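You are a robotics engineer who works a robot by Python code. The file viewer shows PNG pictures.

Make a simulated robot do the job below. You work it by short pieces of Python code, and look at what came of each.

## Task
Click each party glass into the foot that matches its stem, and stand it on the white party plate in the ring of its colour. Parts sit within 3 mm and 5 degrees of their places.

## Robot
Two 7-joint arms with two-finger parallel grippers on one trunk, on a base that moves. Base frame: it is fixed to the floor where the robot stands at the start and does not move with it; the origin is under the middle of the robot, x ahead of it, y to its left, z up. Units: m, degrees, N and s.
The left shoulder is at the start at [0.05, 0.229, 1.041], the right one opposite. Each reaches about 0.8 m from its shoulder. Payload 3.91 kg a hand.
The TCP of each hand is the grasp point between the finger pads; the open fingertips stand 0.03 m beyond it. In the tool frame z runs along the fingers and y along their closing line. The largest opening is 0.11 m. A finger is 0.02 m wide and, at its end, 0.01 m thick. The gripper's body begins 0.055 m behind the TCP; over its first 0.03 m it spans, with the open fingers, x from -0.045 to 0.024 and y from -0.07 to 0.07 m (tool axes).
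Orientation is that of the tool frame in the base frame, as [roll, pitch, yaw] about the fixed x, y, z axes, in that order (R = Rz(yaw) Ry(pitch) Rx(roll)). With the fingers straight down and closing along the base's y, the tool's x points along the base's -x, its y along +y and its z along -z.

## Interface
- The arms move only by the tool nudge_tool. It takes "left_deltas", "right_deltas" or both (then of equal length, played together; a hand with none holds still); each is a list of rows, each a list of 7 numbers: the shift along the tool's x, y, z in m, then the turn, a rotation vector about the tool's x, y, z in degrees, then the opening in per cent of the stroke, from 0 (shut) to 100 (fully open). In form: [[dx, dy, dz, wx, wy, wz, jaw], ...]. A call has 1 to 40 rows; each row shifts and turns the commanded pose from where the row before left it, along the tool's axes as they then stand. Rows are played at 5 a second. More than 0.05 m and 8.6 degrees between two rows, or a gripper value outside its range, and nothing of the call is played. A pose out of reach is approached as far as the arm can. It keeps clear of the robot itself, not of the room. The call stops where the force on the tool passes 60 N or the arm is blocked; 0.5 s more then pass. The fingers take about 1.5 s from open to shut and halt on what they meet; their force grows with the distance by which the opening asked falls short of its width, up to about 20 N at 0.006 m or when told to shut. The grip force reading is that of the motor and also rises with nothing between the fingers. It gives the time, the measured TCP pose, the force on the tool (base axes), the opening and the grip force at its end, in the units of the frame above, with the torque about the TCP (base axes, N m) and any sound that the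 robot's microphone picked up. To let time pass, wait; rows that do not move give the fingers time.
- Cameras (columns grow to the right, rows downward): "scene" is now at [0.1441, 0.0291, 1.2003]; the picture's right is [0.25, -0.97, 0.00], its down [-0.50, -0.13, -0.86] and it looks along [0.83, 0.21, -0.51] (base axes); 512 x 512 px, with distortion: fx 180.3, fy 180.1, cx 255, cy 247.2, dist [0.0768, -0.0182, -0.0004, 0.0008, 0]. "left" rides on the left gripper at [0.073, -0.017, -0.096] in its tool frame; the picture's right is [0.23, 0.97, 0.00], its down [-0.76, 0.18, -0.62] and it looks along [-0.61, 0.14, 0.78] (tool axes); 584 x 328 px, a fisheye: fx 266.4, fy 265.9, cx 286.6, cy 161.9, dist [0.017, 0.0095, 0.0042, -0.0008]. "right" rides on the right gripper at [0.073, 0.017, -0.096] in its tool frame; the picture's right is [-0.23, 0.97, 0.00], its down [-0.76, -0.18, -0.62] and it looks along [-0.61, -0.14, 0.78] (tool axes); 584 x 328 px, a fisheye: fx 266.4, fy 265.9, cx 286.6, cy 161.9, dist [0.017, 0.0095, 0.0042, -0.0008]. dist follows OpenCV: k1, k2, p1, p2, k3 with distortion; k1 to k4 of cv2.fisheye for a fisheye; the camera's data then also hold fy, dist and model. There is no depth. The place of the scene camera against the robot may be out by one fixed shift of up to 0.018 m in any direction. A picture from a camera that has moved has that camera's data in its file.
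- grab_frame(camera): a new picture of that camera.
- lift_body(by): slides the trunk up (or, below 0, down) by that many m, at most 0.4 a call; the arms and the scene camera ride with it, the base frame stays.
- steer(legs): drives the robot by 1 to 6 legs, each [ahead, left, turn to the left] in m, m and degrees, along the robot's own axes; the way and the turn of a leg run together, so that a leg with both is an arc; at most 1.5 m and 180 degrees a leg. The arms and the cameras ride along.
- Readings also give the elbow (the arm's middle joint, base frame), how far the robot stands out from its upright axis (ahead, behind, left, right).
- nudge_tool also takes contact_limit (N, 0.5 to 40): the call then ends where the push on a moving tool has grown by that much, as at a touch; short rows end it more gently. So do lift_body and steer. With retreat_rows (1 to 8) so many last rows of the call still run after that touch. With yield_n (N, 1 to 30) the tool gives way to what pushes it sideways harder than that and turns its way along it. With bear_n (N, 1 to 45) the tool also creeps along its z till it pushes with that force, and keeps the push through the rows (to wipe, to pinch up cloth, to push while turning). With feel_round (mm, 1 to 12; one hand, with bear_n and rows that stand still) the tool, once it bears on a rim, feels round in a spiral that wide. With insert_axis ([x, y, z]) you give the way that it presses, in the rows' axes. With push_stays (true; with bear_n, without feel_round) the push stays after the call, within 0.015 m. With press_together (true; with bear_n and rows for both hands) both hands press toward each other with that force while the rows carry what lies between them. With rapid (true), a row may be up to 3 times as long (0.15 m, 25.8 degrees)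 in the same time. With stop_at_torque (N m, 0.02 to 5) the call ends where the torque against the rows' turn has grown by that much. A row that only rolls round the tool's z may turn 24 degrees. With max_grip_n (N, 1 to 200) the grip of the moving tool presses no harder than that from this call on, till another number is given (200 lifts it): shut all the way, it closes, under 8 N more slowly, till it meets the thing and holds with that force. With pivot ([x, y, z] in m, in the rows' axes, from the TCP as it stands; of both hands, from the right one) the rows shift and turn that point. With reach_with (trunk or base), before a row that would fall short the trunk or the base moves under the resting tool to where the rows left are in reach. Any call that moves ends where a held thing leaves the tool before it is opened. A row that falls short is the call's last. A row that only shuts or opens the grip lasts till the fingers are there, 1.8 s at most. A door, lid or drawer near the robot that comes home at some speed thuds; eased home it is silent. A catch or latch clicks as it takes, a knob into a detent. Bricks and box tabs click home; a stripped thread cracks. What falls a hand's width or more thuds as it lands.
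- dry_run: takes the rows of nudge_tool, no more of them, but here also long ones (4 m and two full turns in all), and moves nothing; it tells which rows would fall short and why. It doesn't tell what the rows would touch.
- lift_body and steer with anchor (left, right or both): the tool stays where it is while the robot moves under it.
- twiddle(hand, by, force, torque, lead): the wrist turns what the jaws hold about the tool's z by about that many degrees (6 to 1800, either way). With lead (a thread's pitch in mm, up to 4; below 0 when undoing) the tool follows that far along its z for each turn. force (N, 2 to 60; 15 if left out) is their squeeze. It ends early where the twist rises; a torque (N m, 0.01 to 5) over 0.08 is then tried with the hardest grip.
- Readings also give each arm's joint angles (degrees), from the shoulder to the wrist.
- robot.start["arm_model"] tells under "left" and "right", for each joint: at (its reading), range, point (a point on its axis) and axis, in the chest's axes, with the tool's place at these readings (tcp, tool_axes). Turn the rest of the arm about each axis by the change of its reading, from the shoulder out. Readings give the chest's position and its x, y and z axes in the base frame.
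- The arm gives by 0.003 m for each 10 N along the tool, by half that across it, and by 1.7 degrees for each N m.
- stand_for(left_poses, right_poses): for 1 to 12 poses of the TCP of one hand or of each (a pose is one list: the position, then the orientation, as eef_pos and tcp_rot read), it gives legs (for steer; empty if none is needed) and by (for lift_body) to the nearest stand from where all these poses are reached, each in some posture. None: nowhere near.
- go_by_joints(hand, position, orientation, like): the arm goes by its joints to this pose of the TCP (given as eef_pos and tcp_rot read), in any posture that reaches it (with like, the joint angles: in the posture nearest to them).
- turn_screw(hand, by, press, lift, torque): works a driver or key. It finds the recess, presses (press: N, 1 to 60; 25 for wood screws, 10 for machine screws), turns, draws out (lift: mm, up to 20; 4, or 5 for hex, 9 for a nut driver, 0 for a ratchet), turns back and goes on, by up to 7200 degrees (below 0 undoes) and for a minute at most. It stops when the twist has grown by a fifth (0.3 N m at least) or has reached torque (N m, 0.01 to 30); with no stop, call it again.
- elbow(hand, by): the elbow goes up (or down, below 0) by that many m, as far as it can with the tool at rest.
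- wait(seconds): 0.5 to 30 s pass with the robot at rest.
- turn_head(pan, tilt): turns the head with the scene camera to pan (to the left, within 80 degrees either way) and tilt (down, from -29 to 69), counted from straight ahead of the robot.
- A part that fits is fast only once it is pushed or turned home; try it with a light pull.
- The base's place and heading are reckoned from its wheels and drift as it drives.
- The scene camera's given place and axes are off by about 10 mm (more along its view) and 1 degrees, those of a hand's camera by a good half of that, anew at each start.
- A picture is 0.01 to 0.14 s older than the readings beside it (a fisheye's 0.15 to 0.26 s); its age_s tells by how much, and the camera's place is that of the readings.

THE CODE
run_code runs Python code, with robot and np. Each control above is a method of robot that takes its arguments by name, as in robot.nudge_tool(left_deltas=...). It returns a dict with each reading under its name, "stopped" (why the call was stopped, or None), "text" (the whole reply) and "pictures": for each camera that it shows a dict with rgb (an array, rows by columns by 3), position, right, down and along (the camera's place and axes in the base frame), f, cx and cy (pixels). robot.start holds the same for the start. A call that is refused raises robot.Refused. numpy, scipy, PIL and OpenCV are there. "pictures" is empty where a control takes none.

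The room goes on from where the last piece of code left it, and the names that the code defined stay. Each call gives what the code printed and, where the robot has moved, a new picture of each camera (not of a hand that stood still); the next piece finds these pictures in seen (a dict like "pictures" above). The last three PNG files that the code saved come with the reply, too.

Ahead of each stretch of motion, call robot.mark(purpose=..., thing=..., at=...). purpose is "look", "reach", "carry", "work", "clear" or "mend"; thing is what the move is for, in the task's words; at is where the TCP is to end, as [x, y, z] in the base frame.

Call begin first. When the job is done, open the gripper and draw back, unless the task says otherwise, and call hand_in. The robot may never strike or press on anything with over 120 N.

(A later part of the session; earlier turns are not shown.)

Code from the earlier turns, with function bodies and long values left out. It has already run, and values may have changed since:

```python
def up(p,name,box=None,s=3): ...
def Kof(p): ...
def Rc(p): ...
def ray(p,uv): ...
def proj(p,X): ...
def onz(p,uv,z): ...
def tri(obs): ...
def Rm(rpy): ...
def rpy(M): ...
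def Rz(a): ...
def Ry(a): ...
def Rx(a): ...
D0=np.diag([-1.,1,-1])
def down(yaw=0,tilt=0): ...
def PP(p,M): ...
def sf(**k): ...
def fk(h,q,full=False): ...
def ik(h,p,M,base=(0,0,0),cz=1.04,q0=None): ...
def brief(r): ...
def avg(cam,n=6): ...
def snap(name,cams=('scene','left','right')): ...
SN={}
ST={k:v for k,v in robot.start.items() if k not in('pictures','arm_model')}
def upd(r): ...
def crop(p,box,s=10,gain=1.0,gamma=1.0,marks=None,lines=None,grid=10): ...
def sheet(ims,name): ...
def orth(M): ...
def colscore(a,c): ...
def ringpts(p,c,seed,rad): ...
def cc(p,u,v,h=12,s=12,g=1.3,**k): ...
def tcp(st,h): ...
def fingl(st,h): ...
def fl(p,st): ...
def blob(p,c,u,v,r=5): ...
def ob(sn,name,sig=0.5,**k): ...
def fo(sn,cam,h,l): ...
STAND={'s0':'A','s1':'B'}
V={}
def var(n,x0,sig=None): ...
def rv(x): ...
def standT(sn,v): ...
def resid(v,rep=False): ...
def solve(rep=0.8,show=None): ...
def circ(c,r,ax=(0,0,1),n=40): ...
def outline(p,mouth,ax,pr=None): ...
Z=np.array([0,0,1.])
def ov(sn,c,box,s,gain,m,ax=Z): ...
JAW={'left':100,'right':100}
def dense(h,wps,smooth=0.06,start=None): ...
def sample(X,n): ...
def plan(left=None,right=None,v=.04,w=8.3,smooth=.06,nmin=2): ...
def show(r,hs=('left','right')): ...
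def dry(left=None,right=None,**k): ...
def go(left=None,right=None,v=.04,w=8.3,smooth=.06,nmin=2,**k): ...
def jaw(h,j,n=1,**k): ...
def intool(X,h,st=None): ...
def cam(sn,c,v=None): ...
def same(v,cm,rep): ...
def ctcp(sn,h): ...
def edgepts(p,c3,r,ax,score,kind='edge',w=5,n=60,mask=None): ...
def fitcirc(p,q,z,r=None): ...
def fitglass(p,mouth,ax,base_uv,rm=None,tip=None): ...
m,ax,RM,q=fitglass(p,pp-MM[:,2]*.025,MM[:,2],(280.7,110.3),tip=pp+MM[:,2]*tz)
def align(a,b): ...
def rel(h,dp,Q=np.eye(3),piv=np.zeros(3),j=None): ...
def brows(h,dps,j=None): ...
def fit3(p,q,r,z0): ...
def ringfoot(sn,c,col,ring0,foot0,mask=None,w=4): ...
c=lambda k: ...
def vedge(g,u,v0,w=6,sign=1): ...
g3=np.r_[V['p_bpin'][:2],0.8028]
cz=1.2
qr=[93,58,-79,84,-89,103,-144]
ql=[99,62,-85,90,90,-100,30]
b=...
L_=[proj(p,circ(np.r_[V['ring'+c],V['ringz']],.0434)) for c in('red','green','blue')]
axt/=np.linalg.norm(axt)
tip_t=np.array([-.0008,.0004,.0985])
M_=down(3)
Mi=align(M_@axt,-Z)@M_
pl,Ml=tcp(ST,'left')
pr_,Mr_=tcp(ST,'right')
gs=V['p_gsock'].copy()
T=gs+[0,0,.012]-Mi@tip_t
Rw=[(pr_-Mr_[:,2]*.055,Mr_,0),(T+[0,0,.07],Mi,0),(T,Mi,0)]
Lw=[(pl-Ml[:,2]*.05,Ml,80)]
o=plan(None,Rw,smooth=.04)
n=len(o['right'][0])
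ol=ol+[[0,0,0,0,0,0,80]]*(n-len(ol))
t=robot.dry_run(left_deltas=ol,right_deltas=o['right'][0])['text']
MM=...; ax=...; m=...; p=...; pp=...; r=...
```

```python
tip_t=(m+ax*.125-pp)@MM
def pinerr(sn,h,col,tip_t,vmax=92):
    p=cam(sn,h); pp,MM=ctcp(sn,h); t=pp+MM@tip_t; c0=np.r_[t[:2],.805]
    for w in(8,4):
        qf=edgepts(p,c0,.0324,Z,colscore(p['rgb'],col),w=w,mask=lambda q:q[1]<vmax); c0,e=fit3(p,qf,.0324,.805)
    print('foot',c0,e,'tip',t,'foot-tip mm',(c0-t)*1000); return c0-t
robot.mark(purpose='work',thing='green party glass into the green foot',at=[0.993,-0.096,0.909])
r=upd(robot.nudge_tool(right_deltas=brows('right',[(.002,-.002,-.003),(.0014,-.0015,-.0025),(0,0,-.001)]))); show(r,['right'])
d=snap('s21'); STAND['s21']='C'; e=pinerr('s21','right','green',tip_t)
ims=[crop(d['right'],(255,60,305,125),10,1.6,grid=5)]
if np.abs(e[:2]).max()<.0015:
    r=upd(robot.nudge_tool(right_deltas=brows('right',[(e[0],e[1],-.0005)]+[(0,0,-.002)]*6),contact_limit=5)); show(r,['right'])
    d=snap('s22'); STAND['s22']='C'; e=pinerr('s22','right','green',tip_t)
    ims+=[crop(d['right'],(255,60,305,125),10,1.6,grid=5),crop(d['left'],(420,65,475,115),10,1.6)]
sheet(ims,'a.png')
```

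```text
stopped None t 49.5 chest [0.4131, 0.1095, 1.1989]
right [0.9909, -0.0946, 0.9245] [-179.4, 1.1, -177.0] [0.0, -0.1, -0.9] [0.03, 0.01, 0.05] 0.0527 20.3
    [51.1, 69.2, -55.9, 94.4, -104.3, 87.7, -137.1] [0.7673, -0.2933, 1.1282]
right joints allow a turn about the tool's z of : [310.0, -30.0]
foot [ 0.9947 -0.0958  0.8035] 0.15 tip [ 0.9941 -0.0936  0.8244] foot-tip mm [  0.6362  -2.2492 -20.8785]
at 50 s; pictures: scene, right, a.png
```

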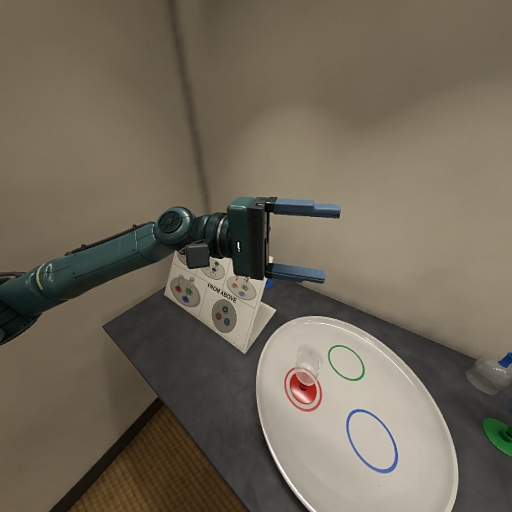

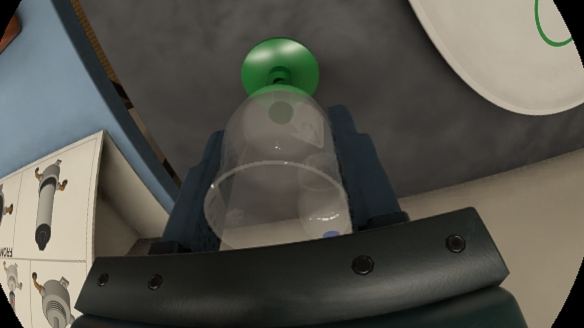

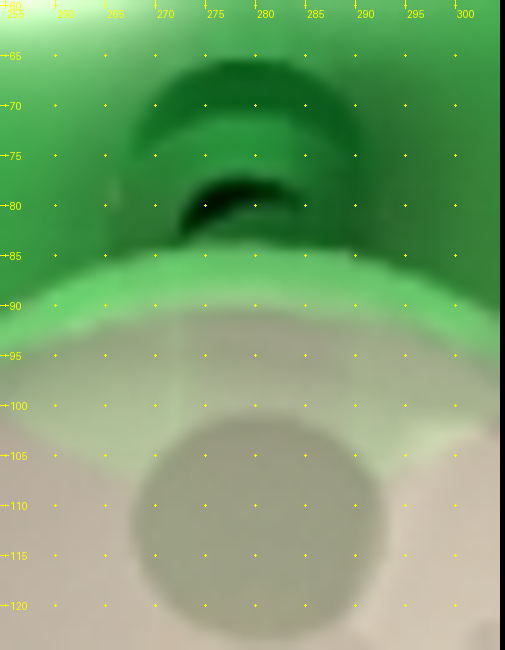

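```python
r=upd(robot.nudge_tool(right_deltas=brows('right',[(.0004,-.0021,-.001),(0,0,-.001)]))); show(r,['right'])
d=snap('s22'); STAND['s22']='C'; e=pinerr('s22','right','green',tip_t)
ims=[crop(d['right'],(255,60,305,125),10,1.6,grid=5)]
if np.abs(e[:2]).max()<.0013:
    r=upd(robot.nudge_tool(right_deltas=brows('right',[(e[0]*.8,e[1]*.8,-.0005)]+[(0,0,-.002)]*6),contact_limit=5)); show(r,['right'])
    d=snap('s23'); STAND['s23']='C'; e=pinerr('s23','right','green',tip_t)
    ims+=[crop(d['right'],(255,60,305,125),10,1.6,grid=5),crop(d['left'],(420,65,475,115),10,1.6)]
sheet(ims,'a.png')
```

```text
stopped None t 50.2 chest [0.4132, 0.1095, 1.1989]
right [0.9931, -0.0969, 0.9223] [-179.4, 1.0, -177.1] [0.9, -0.1, -1.0] [0.02, 0.0, 0.02] 0.0527 20.3
    [50.8, 69.2, -56.0, 93.9, -104.3, 87.3, -137.6] [0.7635, -0.296, 1.1293]
right joints allow a turn about the tool's z of : [310.0, -30.0]
foot [ 0.9943 -0.0958  0.8042] 0.18 tip [ 0.9943 -0.0966  0.8225] foot-tip mm [  0.0359   0.8832 -18.3446]
stopped None t 52.0 chest [0.4131, 0.1095, 1.1989]
right [0.9937, -0.0955, 0.9112] [-179.4, 1.0, -177.1] [0.2, 0.8, 1.1] [0.05, 0.0, 0.0] 0.0527 20.5
    [49.8, 68.8, -56.5, 93.4, -104.9, 85.8, -137.6] [0.7648, -0.2936, 1.1274]
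right joints allow a turn about the tool's z of : [310.0, -30.0]
foot [ 0.9946 -0.0967  0.8034] 0.16 tip [ 0.9947 -0.0968  0.8111] foot-tip mm [-0.0958  0.1759 -7.6997]
at 52 s; pictures: scene, right, a.png
```

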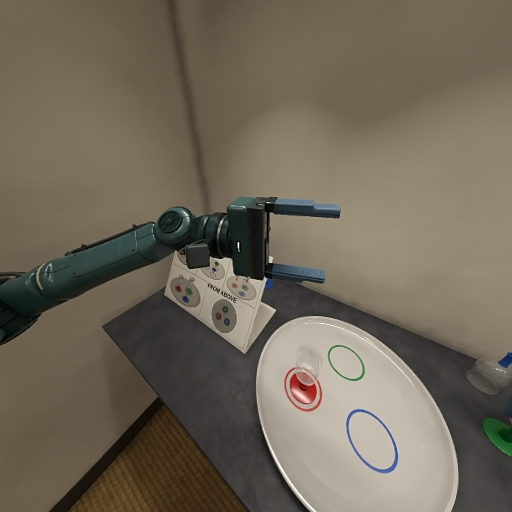

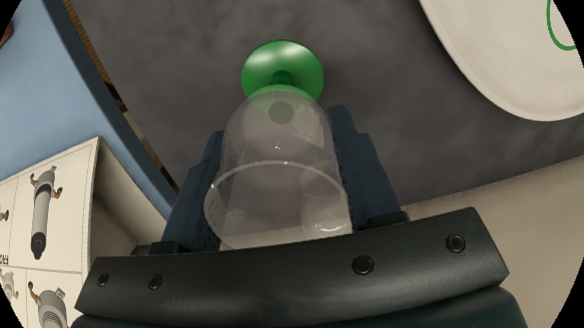

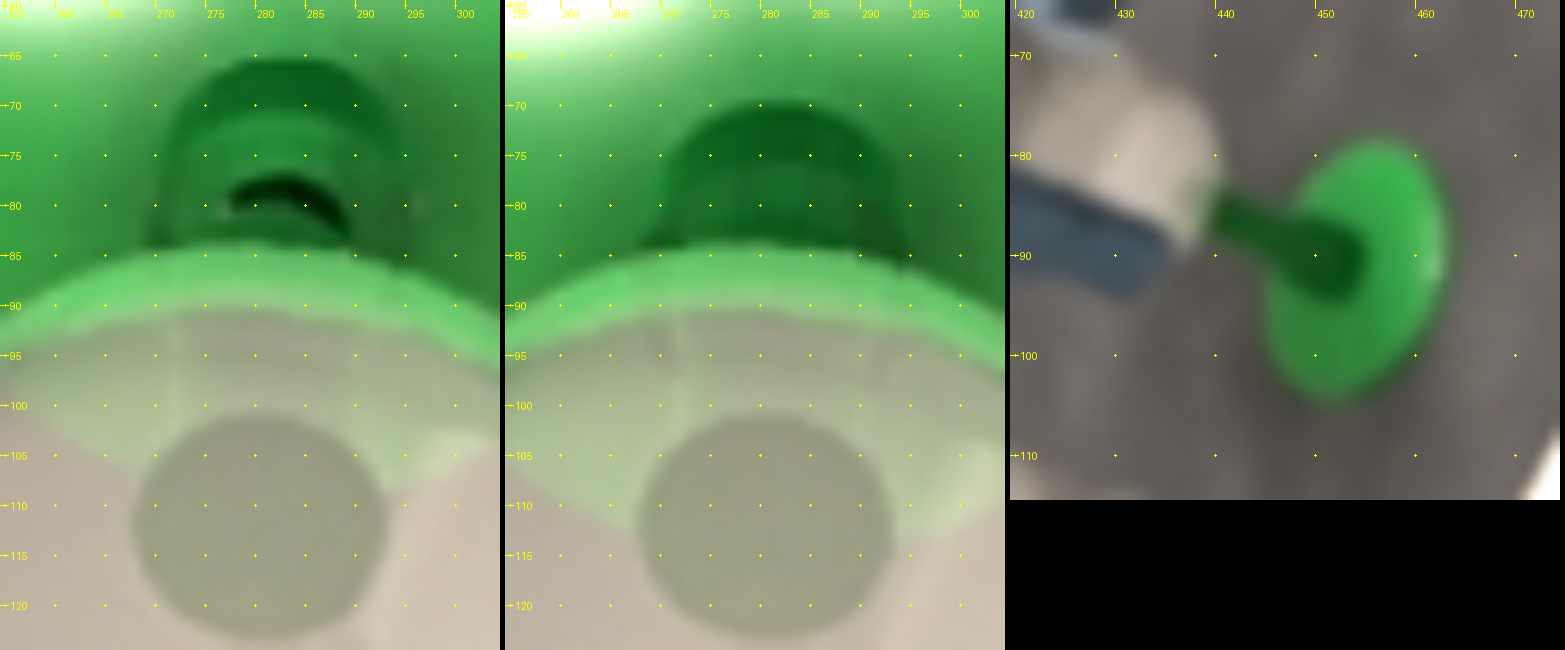

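```python
r=upd(robot.nudge_tool(right_deltas=brows('right',[(0,0,-.001)]*8),contact_limit=16)); show(r,['right'])
d=snap('s24',('right',)); STAND['s24']='C'; e=pinerr('s24','right','green',tip_t)
if 'snap' in str(r.get('heard')):
    pp,MM=ctcp('s24','right'); foot_t=tip_t+e@MM
    robot.mark(purpose='carry',thing='green party glass with its foot',at=[0.935,0.199,0.916])
    r=go(right=[rel('right',(0,0,.035))],nmin=4)
    d=snap('s25'); STAND['s25']='C'
    p=cam('s25','right'); pp,MM=ctcp('s25','right'); f0=pp+MM@foot_t
    qf=edgepts(p,f0,.0324,Z,colscore(p['rgb'],'green'),w=7,mask=lambda q:q[1]<92); f1,e1=fit3(p,qf,.0324,f0[2]); print('foot shift in hand',f1-f0,e1)
    if np.abs(f1-f0).max()<.003:
        p_,M_=tcp(ST,'right'); M2=Rz(15)@M_; T=np.r_[V['ringgreen'],.81+.012]-M2@foot_t
        Rw=[(p_+[-.005,.03,.04],M_,0),(T+[0,-.02,.055],M2,0),(T,M2,0)]
        if 'every row' in dry(right=Rw)['text']:
            r=go(right=Rw); d=snap('s26'); STAND['s26']='C'
            pp,MM=ctcp('s26','right'); f0=pp+MM@foot_t; print(f0)
            rc,fc,q=ringfoot('s26','right','green',np.r_[f0[:2],.806],f0,mask=lambda q:q[1]<97)
            sheet([crop(d['right'],(210,10,355,150),7,1.1,marks=q),crop(d['scene'],(315,315,390,390),11,1.1)],'a.png')
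```

```text
stopped None t 53.8 chest [0.4118, 0.1094, 1.1997]
right [0.9949, -0.0958, 0.9099] [-179.5, 1.2, -177.1] [-0.7, -0.5, 13.7] [0.0, 0.07, -0.02] 0.0527 20.2
    [49.6, 68.5, -56.5, 92.8, -105.1, 85.4, -137.8] [0.7639, -0.2912, 1.1247]
right joints allow a turn about the tool's z of : [310.0, -30.0]
heard : snap
foot [ 0.9943 -0.095   0.8045] 0.17 tip [ 0.9951 -0.0951  0.8093] foot-tip mm [-0.7714  0.0462 -4.8791]
stopped None t 55.0 chest [0.4128, 0.1098, 1.1994]
right [0.9938, -0.0943, 0.9369] [-179.4, 1.1, -177.1] [0.3, 0.4, -0.6] [-0.01, 0.01, -0.01] 0.0527 19.7
    [52.2, 69.5, -55.2, 94.4, -103.6, 89.4, -137.5] [0.7682, -0.2919, 1.1324]
right joints allow a turn about the tool's z of : [310.0, -30.0]
foot shift in hand [-0.0009 -0.0001  0.0005] 0.07
12 rows: every row is in reach
stopped None t 57.9 chest [0.4129, 0.1098, 1.1996]
right [0.9328, 0.1981, 0.9259] [-179.5, 0.9, -162.0] [0.4, -0.4, -0.4] [0.02, -0.02, -0.02] 0.0527 20.3
    [66.2, 27.9, -70.0, 85.5, -112.8, 96.1, -121.1] [0.8447, -0.089, 1.0896]
right joints allow a turn about the tool's z of : [300.0, -50.0]
[0.9329 0.1991 0.8222]
ring [0.9379 0.1976 0.8054] 0.0021 0.07 foot [0.9329 0.1988 0.8201] 0.16 ring-foot mm [  5.0299  -1.258  -14.7335]
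at 58 s; pictures: scene, right, a.png
```

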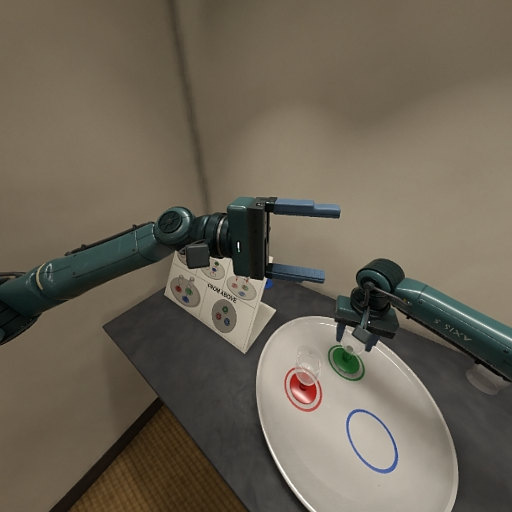

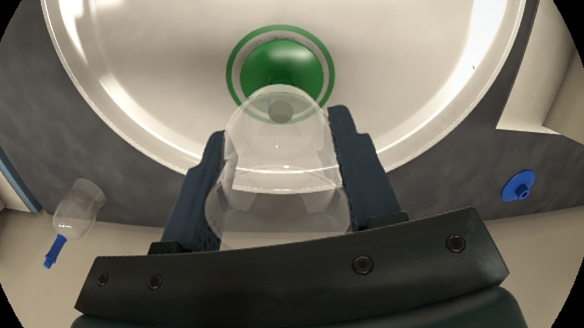

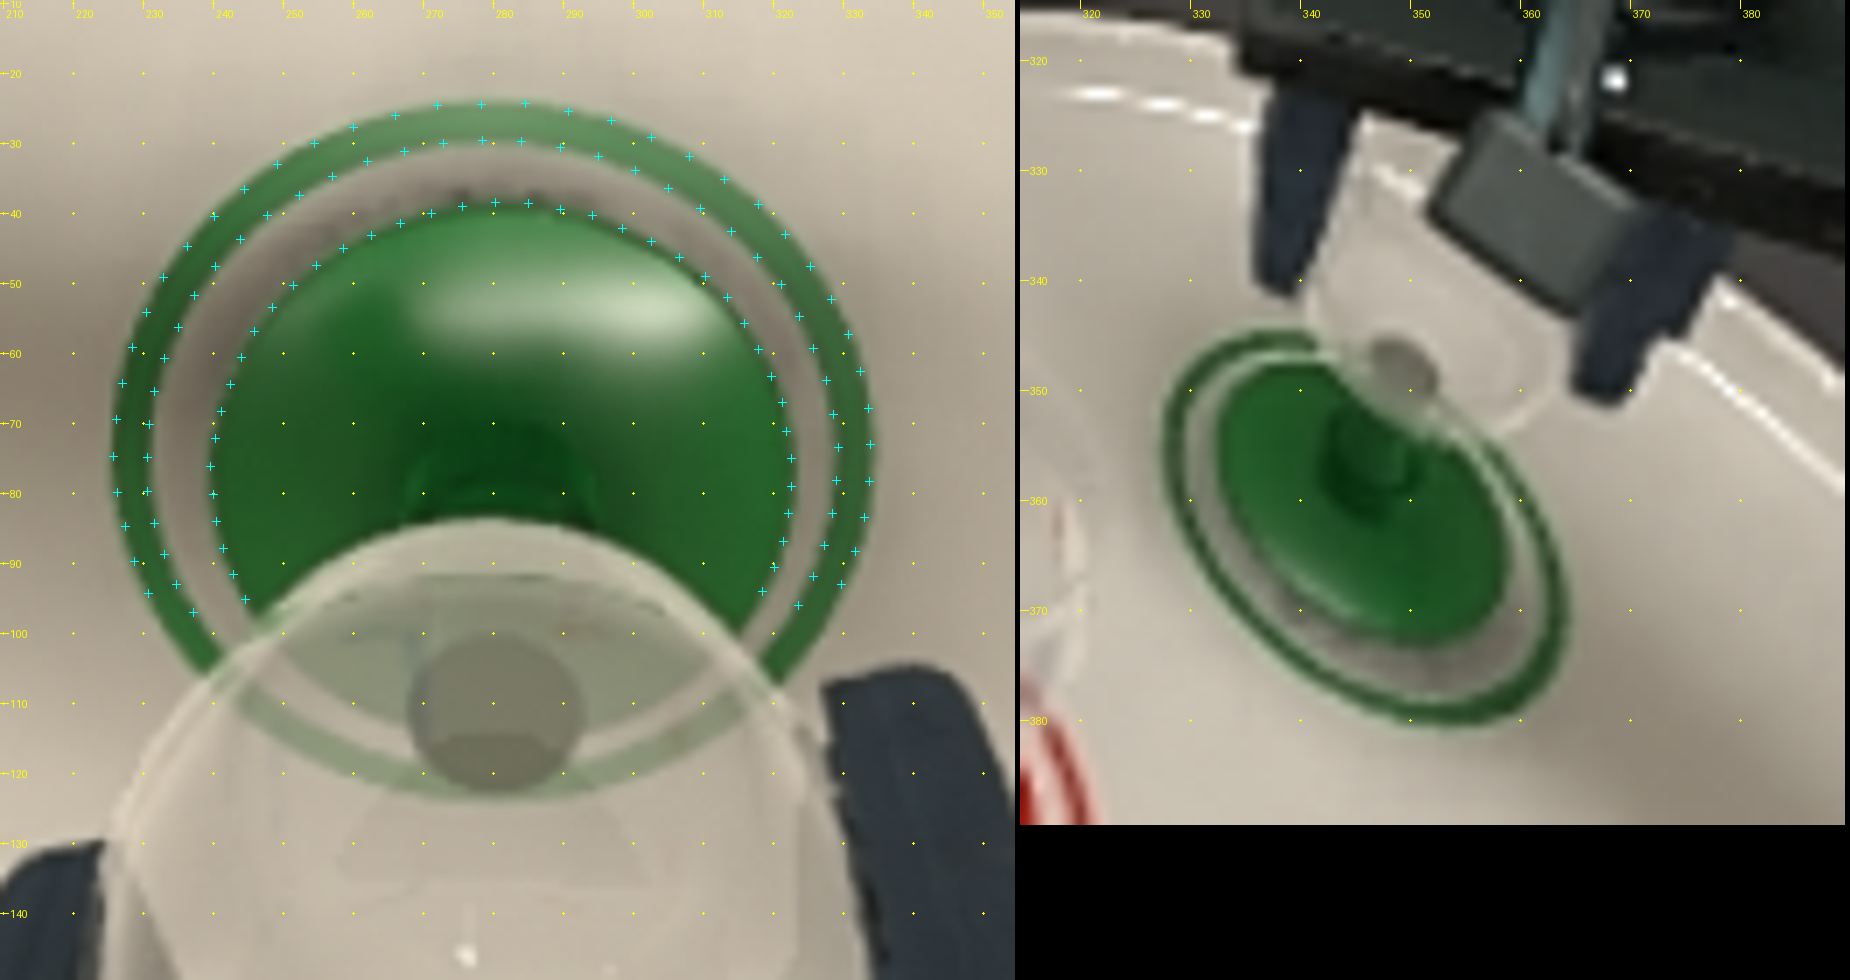

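```python
def place(h,col,sn,stand,vmax=100):
    global d,rc,fc,q
    e=rc-fc; gap=-e[2]-.0034; dz=gap-.003
    r=upd(robot.nudge_tool(**{h+'_deltas':brows(h,[(e[0]*.55,e[1]*.55,-dz*.45),(e[0]*.4,e[1]*.4,-dz*.35),(0,0,-dz*.2)])})); show(r,[h])
    d=snap(sn+'a'); STAND[sn+'a']=stand
    pp,MM=ctcp(sn+'a',h); f0=pp+MM@foot_t
    rc,fc,q=ringfoot(sn+'a',h,col,np.r_[f0[:2],.805],f0,mask=lambda q:q[1]<vmax); e=rc-fc
    if np.abs(e[:2]).max()>.003: return False
    r=upd(robot.nudge_tool(**{h+'_deltas':brows(h,[(e[0]*.8,e[1]*.8,-.0005)]+[(0,0,-.001)]*7)},contact_limit=2)); show(r,[h])
    d=snap(sn+'b'); STAND[sn+'b']=stand
    pp,MM=ctcp(sn+'b',h); f0=pp+MM@foot_t
    rc,fc,q=ringfoot(sn+'b',h,col,np.r_[f0[:2],.805],f0,mask=lambda q:q[1]<vmax); e=rc-fc
    return r['stopped'] is not None and np.linalg.norm(e[:2])<.0014 and e[2]>-.005
if place('right','green','s27','C'):
    robot.mark(purpose='clear',thing='green party glass',at=[0.937,0.198,1.02])
    jaw('right',80)
    d=snap('s28'); STAND['s28']='C'
    rc,fc,q=ringfoot('s28','right','green',rc,fc,mask=lambda q:q[1]<100)
sheet([crop(d['right'],(210,10,355,150),6,1.1,marks=q),crop(d['scene'],(315,315,390,390),10,1.1)],'a.png')
sn=d['name']
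sheet([ov(sn,'right',(25,165,115,285),7,1.4,g3),ov(sn,'left',(380,95,445,145),10,1.4,g3),crop(d['right'],(495,160,550,215),9,1.4,grid=5,marks=proj(cam(sn,'right'),V['p_bsock']))],'b.png')
```

```text
stopped None t 58.9 chest [0.4129, 0.1098, 1.1996]
right [0.9383, 0.1972, 0.9174] [-179.5, 1.0, -162.0] [-0.3, 0.0, -0.5] [0.02, -0.01, 0.0] 0.0527 20.0
    [65.7, 28.0, -70.3, 84.3, -113.2, 95.0, -122.1] [0.8421, -0.0888, 1.0887]
right joints allow a turn about the tool's z of : [310.0, -50.0]
ring [0.9375 0.1966 0.8056] 0.0021 0.08 foot [0.938  0.196  0.8121] 0.15 ring-foot mm [-0.5206  0.5878 -6.5421]
stopped stopped in row 6 (right hand): the force on the tool changed by as much as was asked; the commanded pose now lies on the row's line, as far along as the tool got t 60.6 chest [0.4128, 0.1098, 1.1996]
right [0.9381, 0.1972, 0.9162] [-179.6, 1.0, -162.0] [-0.7, 0.7, 1.2] [0.03, 0.02, 0.03] 0.0527 20.2
    [65.4, 28.0, -70.5, 84.3, -113.3, 94.7, -122.1] [0.8446, -0.0908, 1.0859]
right joints allow a turn about the tool's z of : [310.0, -50.0]
stopped in row 6 (right hand) : the force on the tool changed by as much as was asked; the commanded pose now lies on the row's line, as far along as the tool got
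ring [0.9377 0.1968 0.8078] 0.0021 0.08 foot [0.9372 0.1966 0.8106] 0.14 ring-foot mm [ 0.4971  0.2697 -2.8511]
stopped None t 61.6 chest [0.4128, 0.1098, 1.1996]
right [0.9364, 0.196, 0.9155] [-179.6, 1.0, -162.0] [0.0, 0.2, -0.3] [0.04, -0.01, -0.01] 0.0875 0.1
    [65.4, 28.2, -70.5, 84.6, -113.3, 94.7, -121.9] [0.8452, -0.0877, 1.0871]
left_mean force : [0.11, -0.22, 0.26]
right_mean force : [0.18, -0.15, 0.13]
right joints allow a turn about the tool's z of : [310.0, -50.0]
ring [0.9371 0.1956 0.8078] 0.0021 0.07 foot [0.9362 0.1951 0.8104] 0.15 ring-foot mm [ 0.8433  0.4816 -2.5985]
at 62 s; pictures: scene, right, a.png, b.png
```

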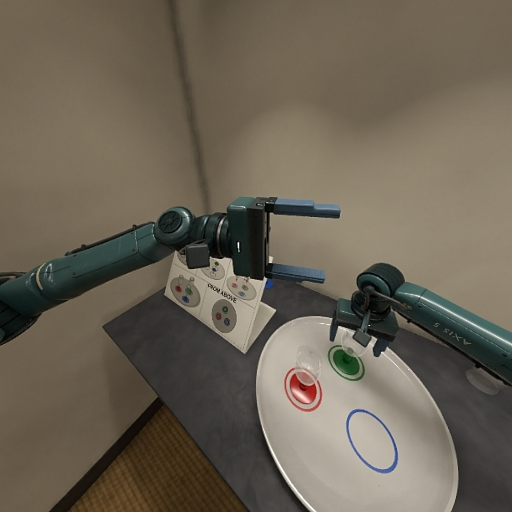

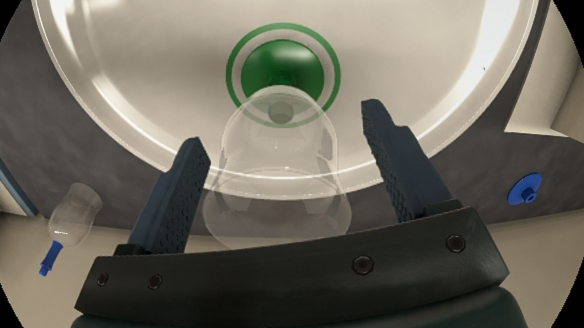

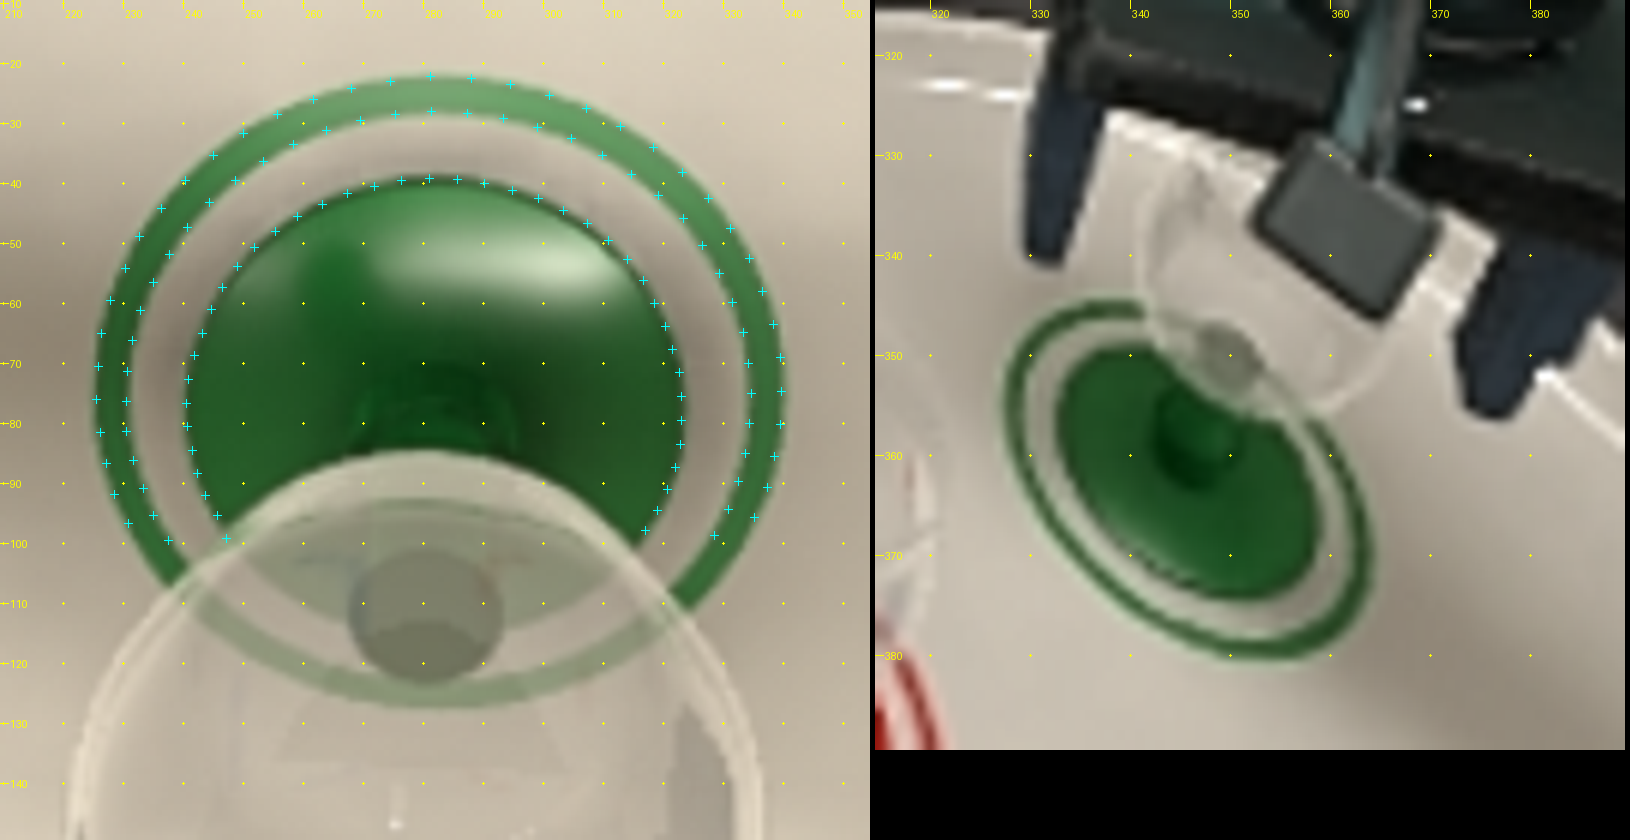

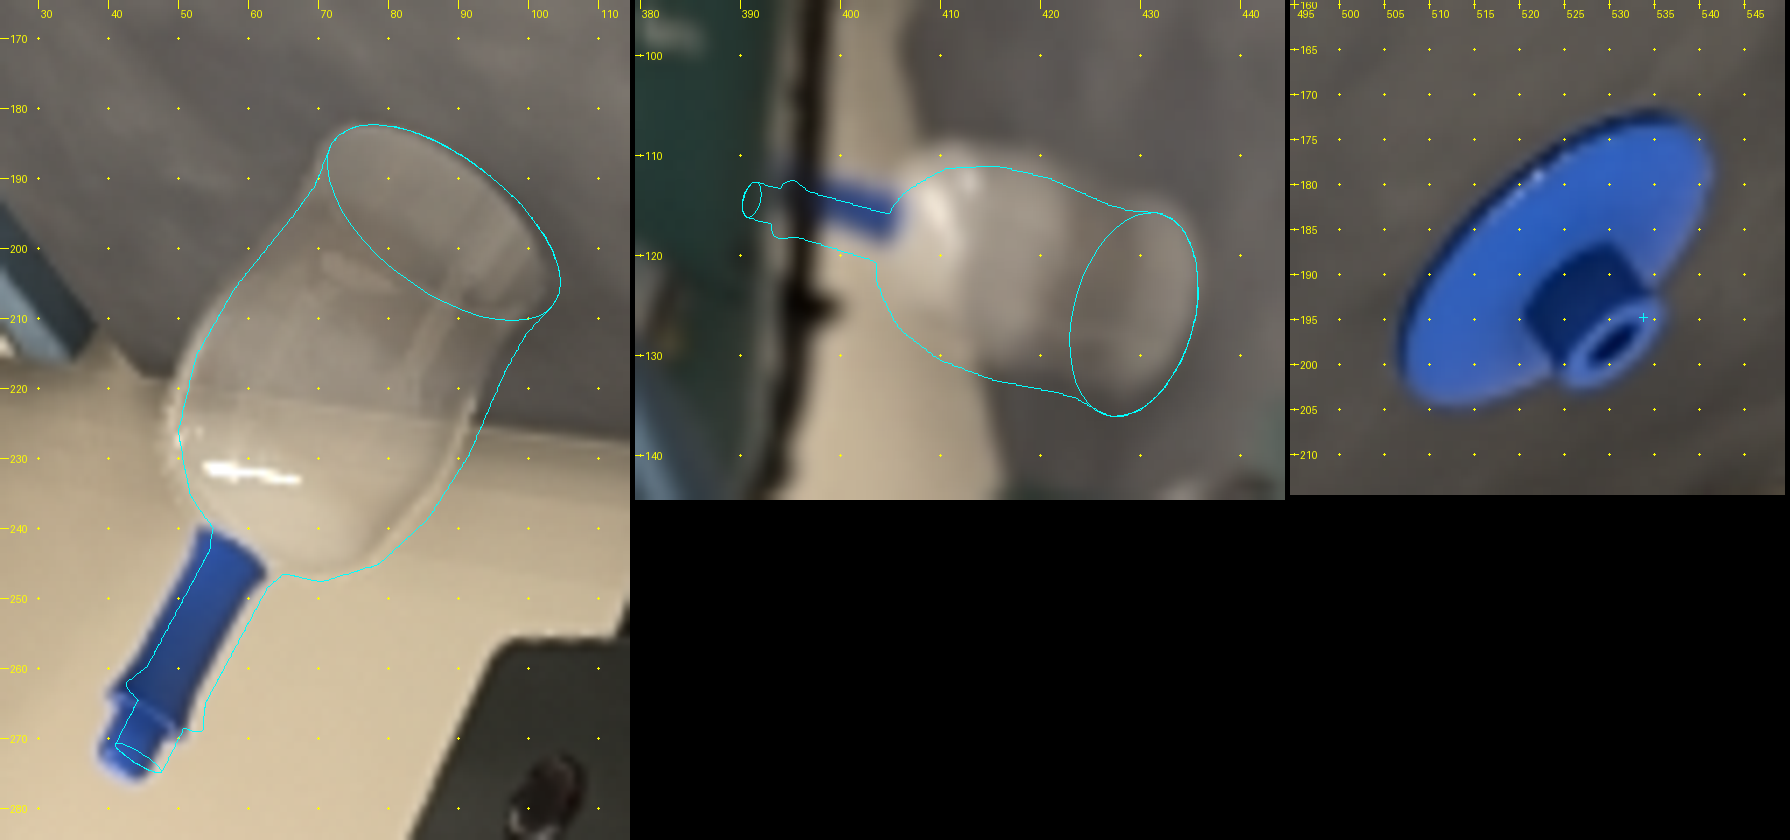

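```python
b_,e=tri([(cam('s28','right'),(57.8,243.2)),(cam('s28','left'),(405.3,115.8)),(cam('s20','right'),(329,233.5))]); print(b_,e)
bs=onz(cam('s28','right'),(530.2,197.7),.8215); print('blue socket',bs)
g3=np.r_[b_[:2],.8028]
Mb=down(4,6); pr_,Mr_=tcp(ST,'right'); gp=g3+[-.0017,0,.1155]
Rw=[(pr_+[0,0,.10],Mr_,80),(pr_+[.03,-.06,.105],Mr_,70),(gp+[-.003,0,.09],Mb,35),(gp+[0,0,.052],Mb,35)]
if 'every row' in dry(right=Rw+[(gp,Mb,35)],smooth=.04)['text']:
    robot.mark(purpose='reach',thing='blue party glass',at=[float(x) for x in gp])
    r=go(right=Rw,smooth=.04); d=snap('s29'); STAND['s29']='C'
    print(ctcp('s29','right')[0],gp)
    sheet([ov('s29','right',(220,0,350,150),7,1.3,g3),crop(d['left'],(290,50,460,170),5,1.3,grid=20)],'a.png')
```

```text
[ 1.1088 -0.0729  0.8857] [array([-1.5, -0.8]), array([-0. ,  0.9]), array([-0.3,  0.3])]
blue socket [1.0488 0.5598 0.8215]
16 rows: every row is in reach
stopped None t 64.8 chest [0.4137, 0.1091, 1.2004]
right [1.1079, -0.0723, 0.9688] [-179.9, 5.8, -176.0] [-0.4, 0.0, -0.4] [-0.06, 0.0, 0.02] 0.0393 0.1
    [71.7, 54.1, -66.4, 64.9, -106.1, 88.0, -151.5] [0.8262, -0.2224, 1.1468]
right joints allow a turn about the tool's z of : [330.0, -20.0]
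[ 1.1064 -0.0731  0.9686] [ 1.1071 -0.0729  0.9183]
at 65 s; pictures: scene, right, a.png
```

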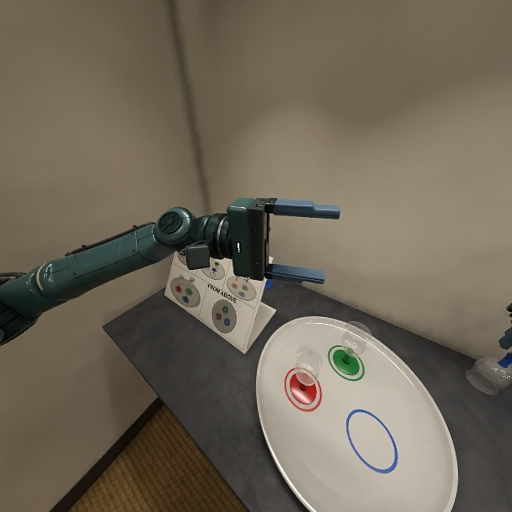

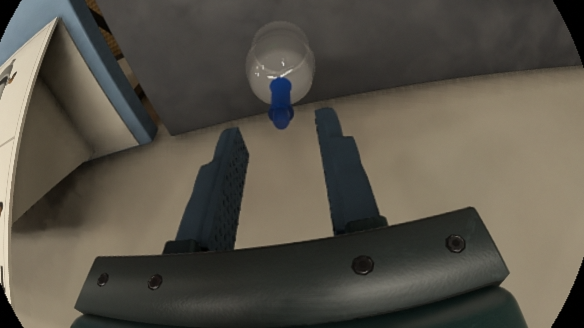

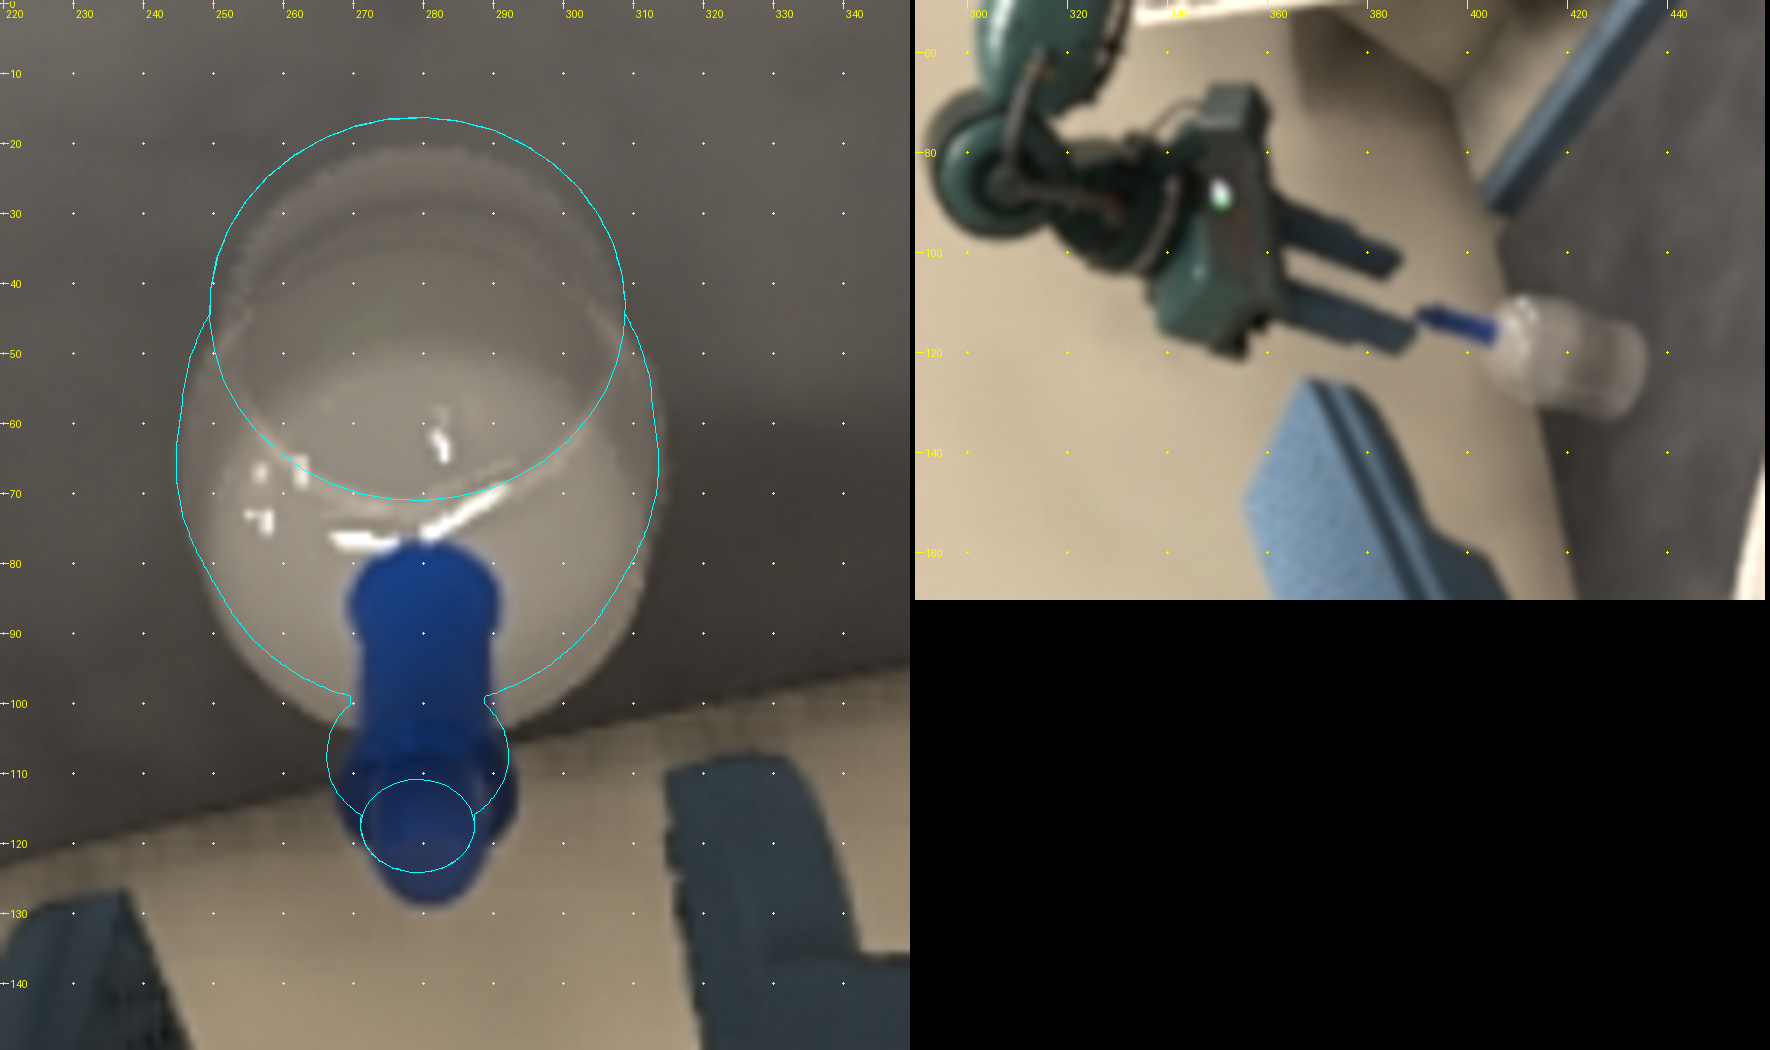

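```python
p=cam('s29','right'); a=onz(p,(281,123),.9278); b_=onz(p,(280.2,86),.883); print(a,b_)
g3=np.r_[(a[:2]+b_[:2])/2,.8028]; gp=g3+[-.0017,0,.1155]
dp=gp-ctcp('s29','right')[0]; print(dp)
r=go(right=[rel('right',(dp[0],dp[1],-.015)),rel('right',dp)],v=.02)
d=snap('s30'); STAND['s30']='C'; pp,MM=ctcp('s30','right'); print(pp)
sheet([ov('s30','right',(200,0,360,220),5,1.3,pp+[.0017,0,-.1155]),crop(d['left'],(350,70,450,150),9,1.3,grid=20)],'a.png')
```

```text
[ 1.1127 -0.0725  0.9278] [ 1.1123 -0.0728  0.883 ]
[ 0.0045  0.0005 -0.0503]
stopped None t 66.0 chest [0.4137, 0.1092, 1.2004]
right [1.1115, -0.0726, 0.9203] [-180.0, 5.8, -176.0] [0.1, -0.4, 0.5] [-0.03, -0.02, 0.02] 0.0393 0.1
    [67.5, 51.7, -67.5, 60.4, -106.8, 81.9, -153.1] [0.826, -0.2105, 1.1283]
right joints allow a turn about the tool's z of : [330.0, -20.0]
[ 1.1109 -0.0716  0.9186]
at 66 s; pictures: scene, right, a.png
```

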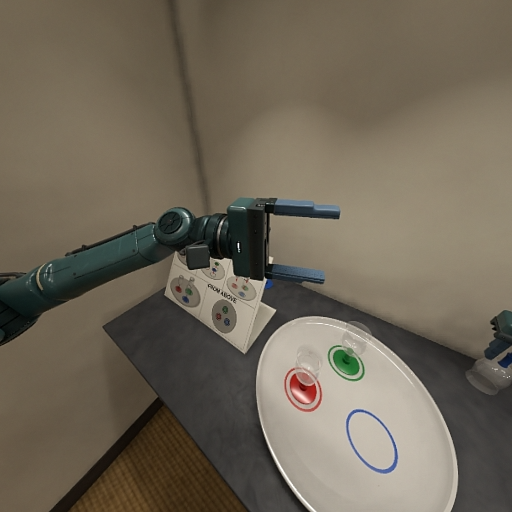

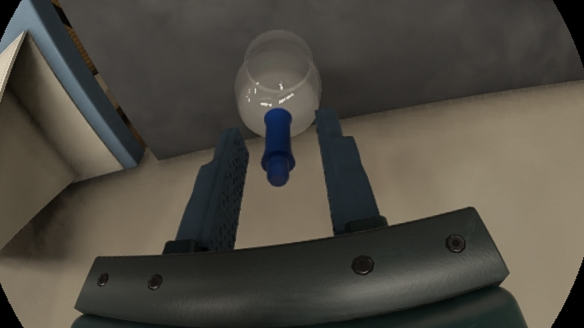

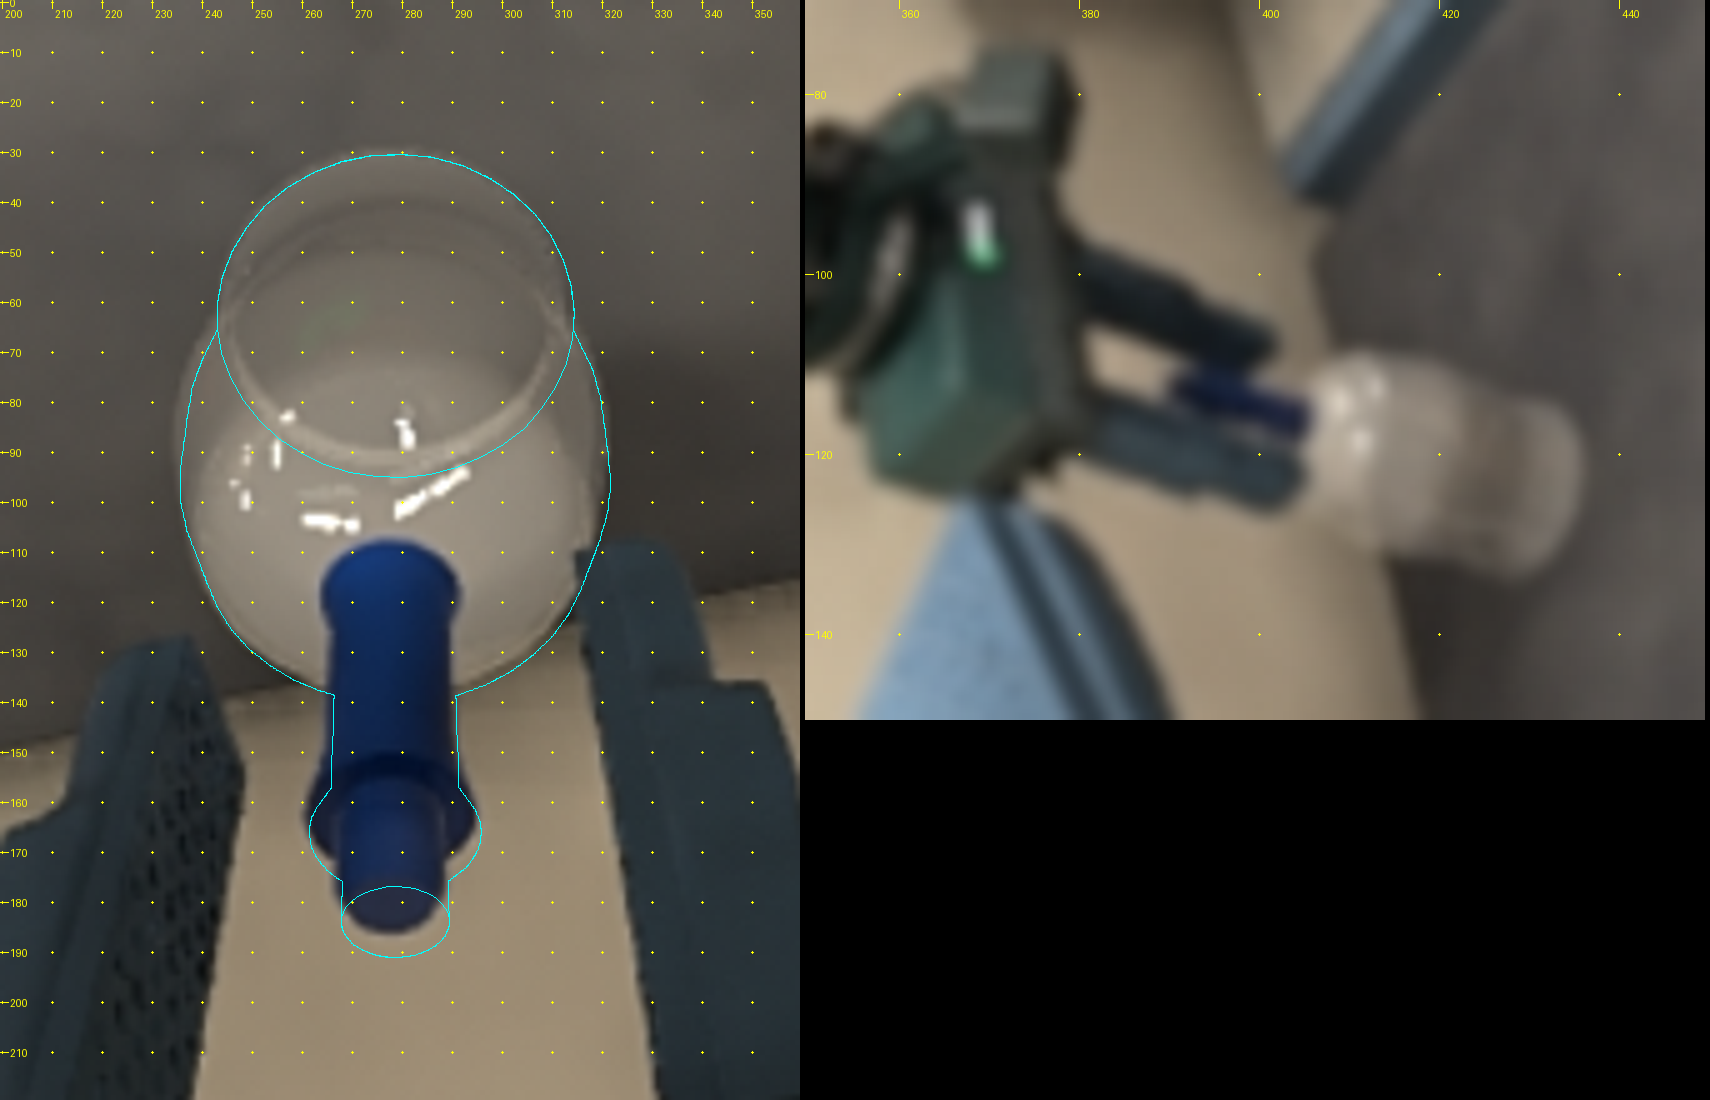

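```python
r=upd(robot.nudge_tool(right_deltas=[[0,-0.0003,0.001,0,0,0,24],[0,0,0,0,0,0,0]],max_grip_n=18)); JAW['right']=0; show(r,['right'])
d=snap('s31',('right','left')); STAND['s31']='C'
pl,Ml=ctcp('s31','left'); pr_,Mr_=tcp(ST,'right')
K=down(4).T@Mr_; m_t=np.array([.0012,0,-.1155])@Mr_; a_t=Z@Mr_
G2=Ml@np.diag([1.,-1,-1]); M2=G2@K; zl=Ml[:,2]; tgt=pl-zl*.020-M2@m_t
Rw=[(pr_+[-.005,0,.06],Mr_,0),((1.0,-0.04,1.14),Rz(15)@Rx(35)@D0@K,0),(tgt+zl*.11,M2,0),(tgt,M2,0)]
print(tgt,rpy(M2))
if .01<ST['right_gripper_width']<.017 and 'every row' in dry(right=Rw,smooth=.04)['text']:
    robot.mark(purpose='carry',thing='blue party glass',at=[float(x) for x in tgt])
    r=go(right=Rw,smooth=.04)
    d=snap('s32'); STAND['s32']='C'
    p_,M_=ctcp('s32','right'); m=p_+M_@m_t; ax=M_@a_t
    sheet([crop(SN['s31']['right'],(235,80,325,195),5,1.8),ov('s32','right',(190,10,370,200),5,1.2,m,ax)],'a.png')
    sheet([ov('s32','scene',(270,190,440,300),6,1.2,m,ax),ov('s32','left',(200,50,380,250),4,1.2,m,ax)],'b.png')
```

```text
stopped None t 67.1 chest [0.4136, 0.109, 1.2004]
right [1.1116, -0.0731, 0.9201] [-179.9, 6.0, -176.0] [0.2, 0.0, -0.2] [-0.02, -0.03, -0.03] 0.0133 17.2
    [67.4, 51.8, -67.5, 60.5, -106.8, 81.7, -153.1] [0.8225, -0.2117, 1.1266]
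right joints allow a turn about the tool's z of : [330.0, -20.0]
[0.8058 0.1987 1.2346] [  90.5335    0.2541 -161.2458]
19 rows: every row is in reach
stopped None t 71.4 chest [0.4123, 0.1095, 1.1989]
right [0.8048, 0.198, 1.2338] [90.7, 0.3, -161.0] [-0.2, 0.6, -0.6] [-0.02, 0.0, -0.03] 0.0133 17.4
    [62.8, 61.4, -50.5, 122.0, -35.1, 34.8, -143.4] [0.7981, -0.2579, 1.1387]
right joints allow a turn about the tool's z of : [360.0, -50.0]
at 71 s; pictures: scene, right, a.png, b.png
```

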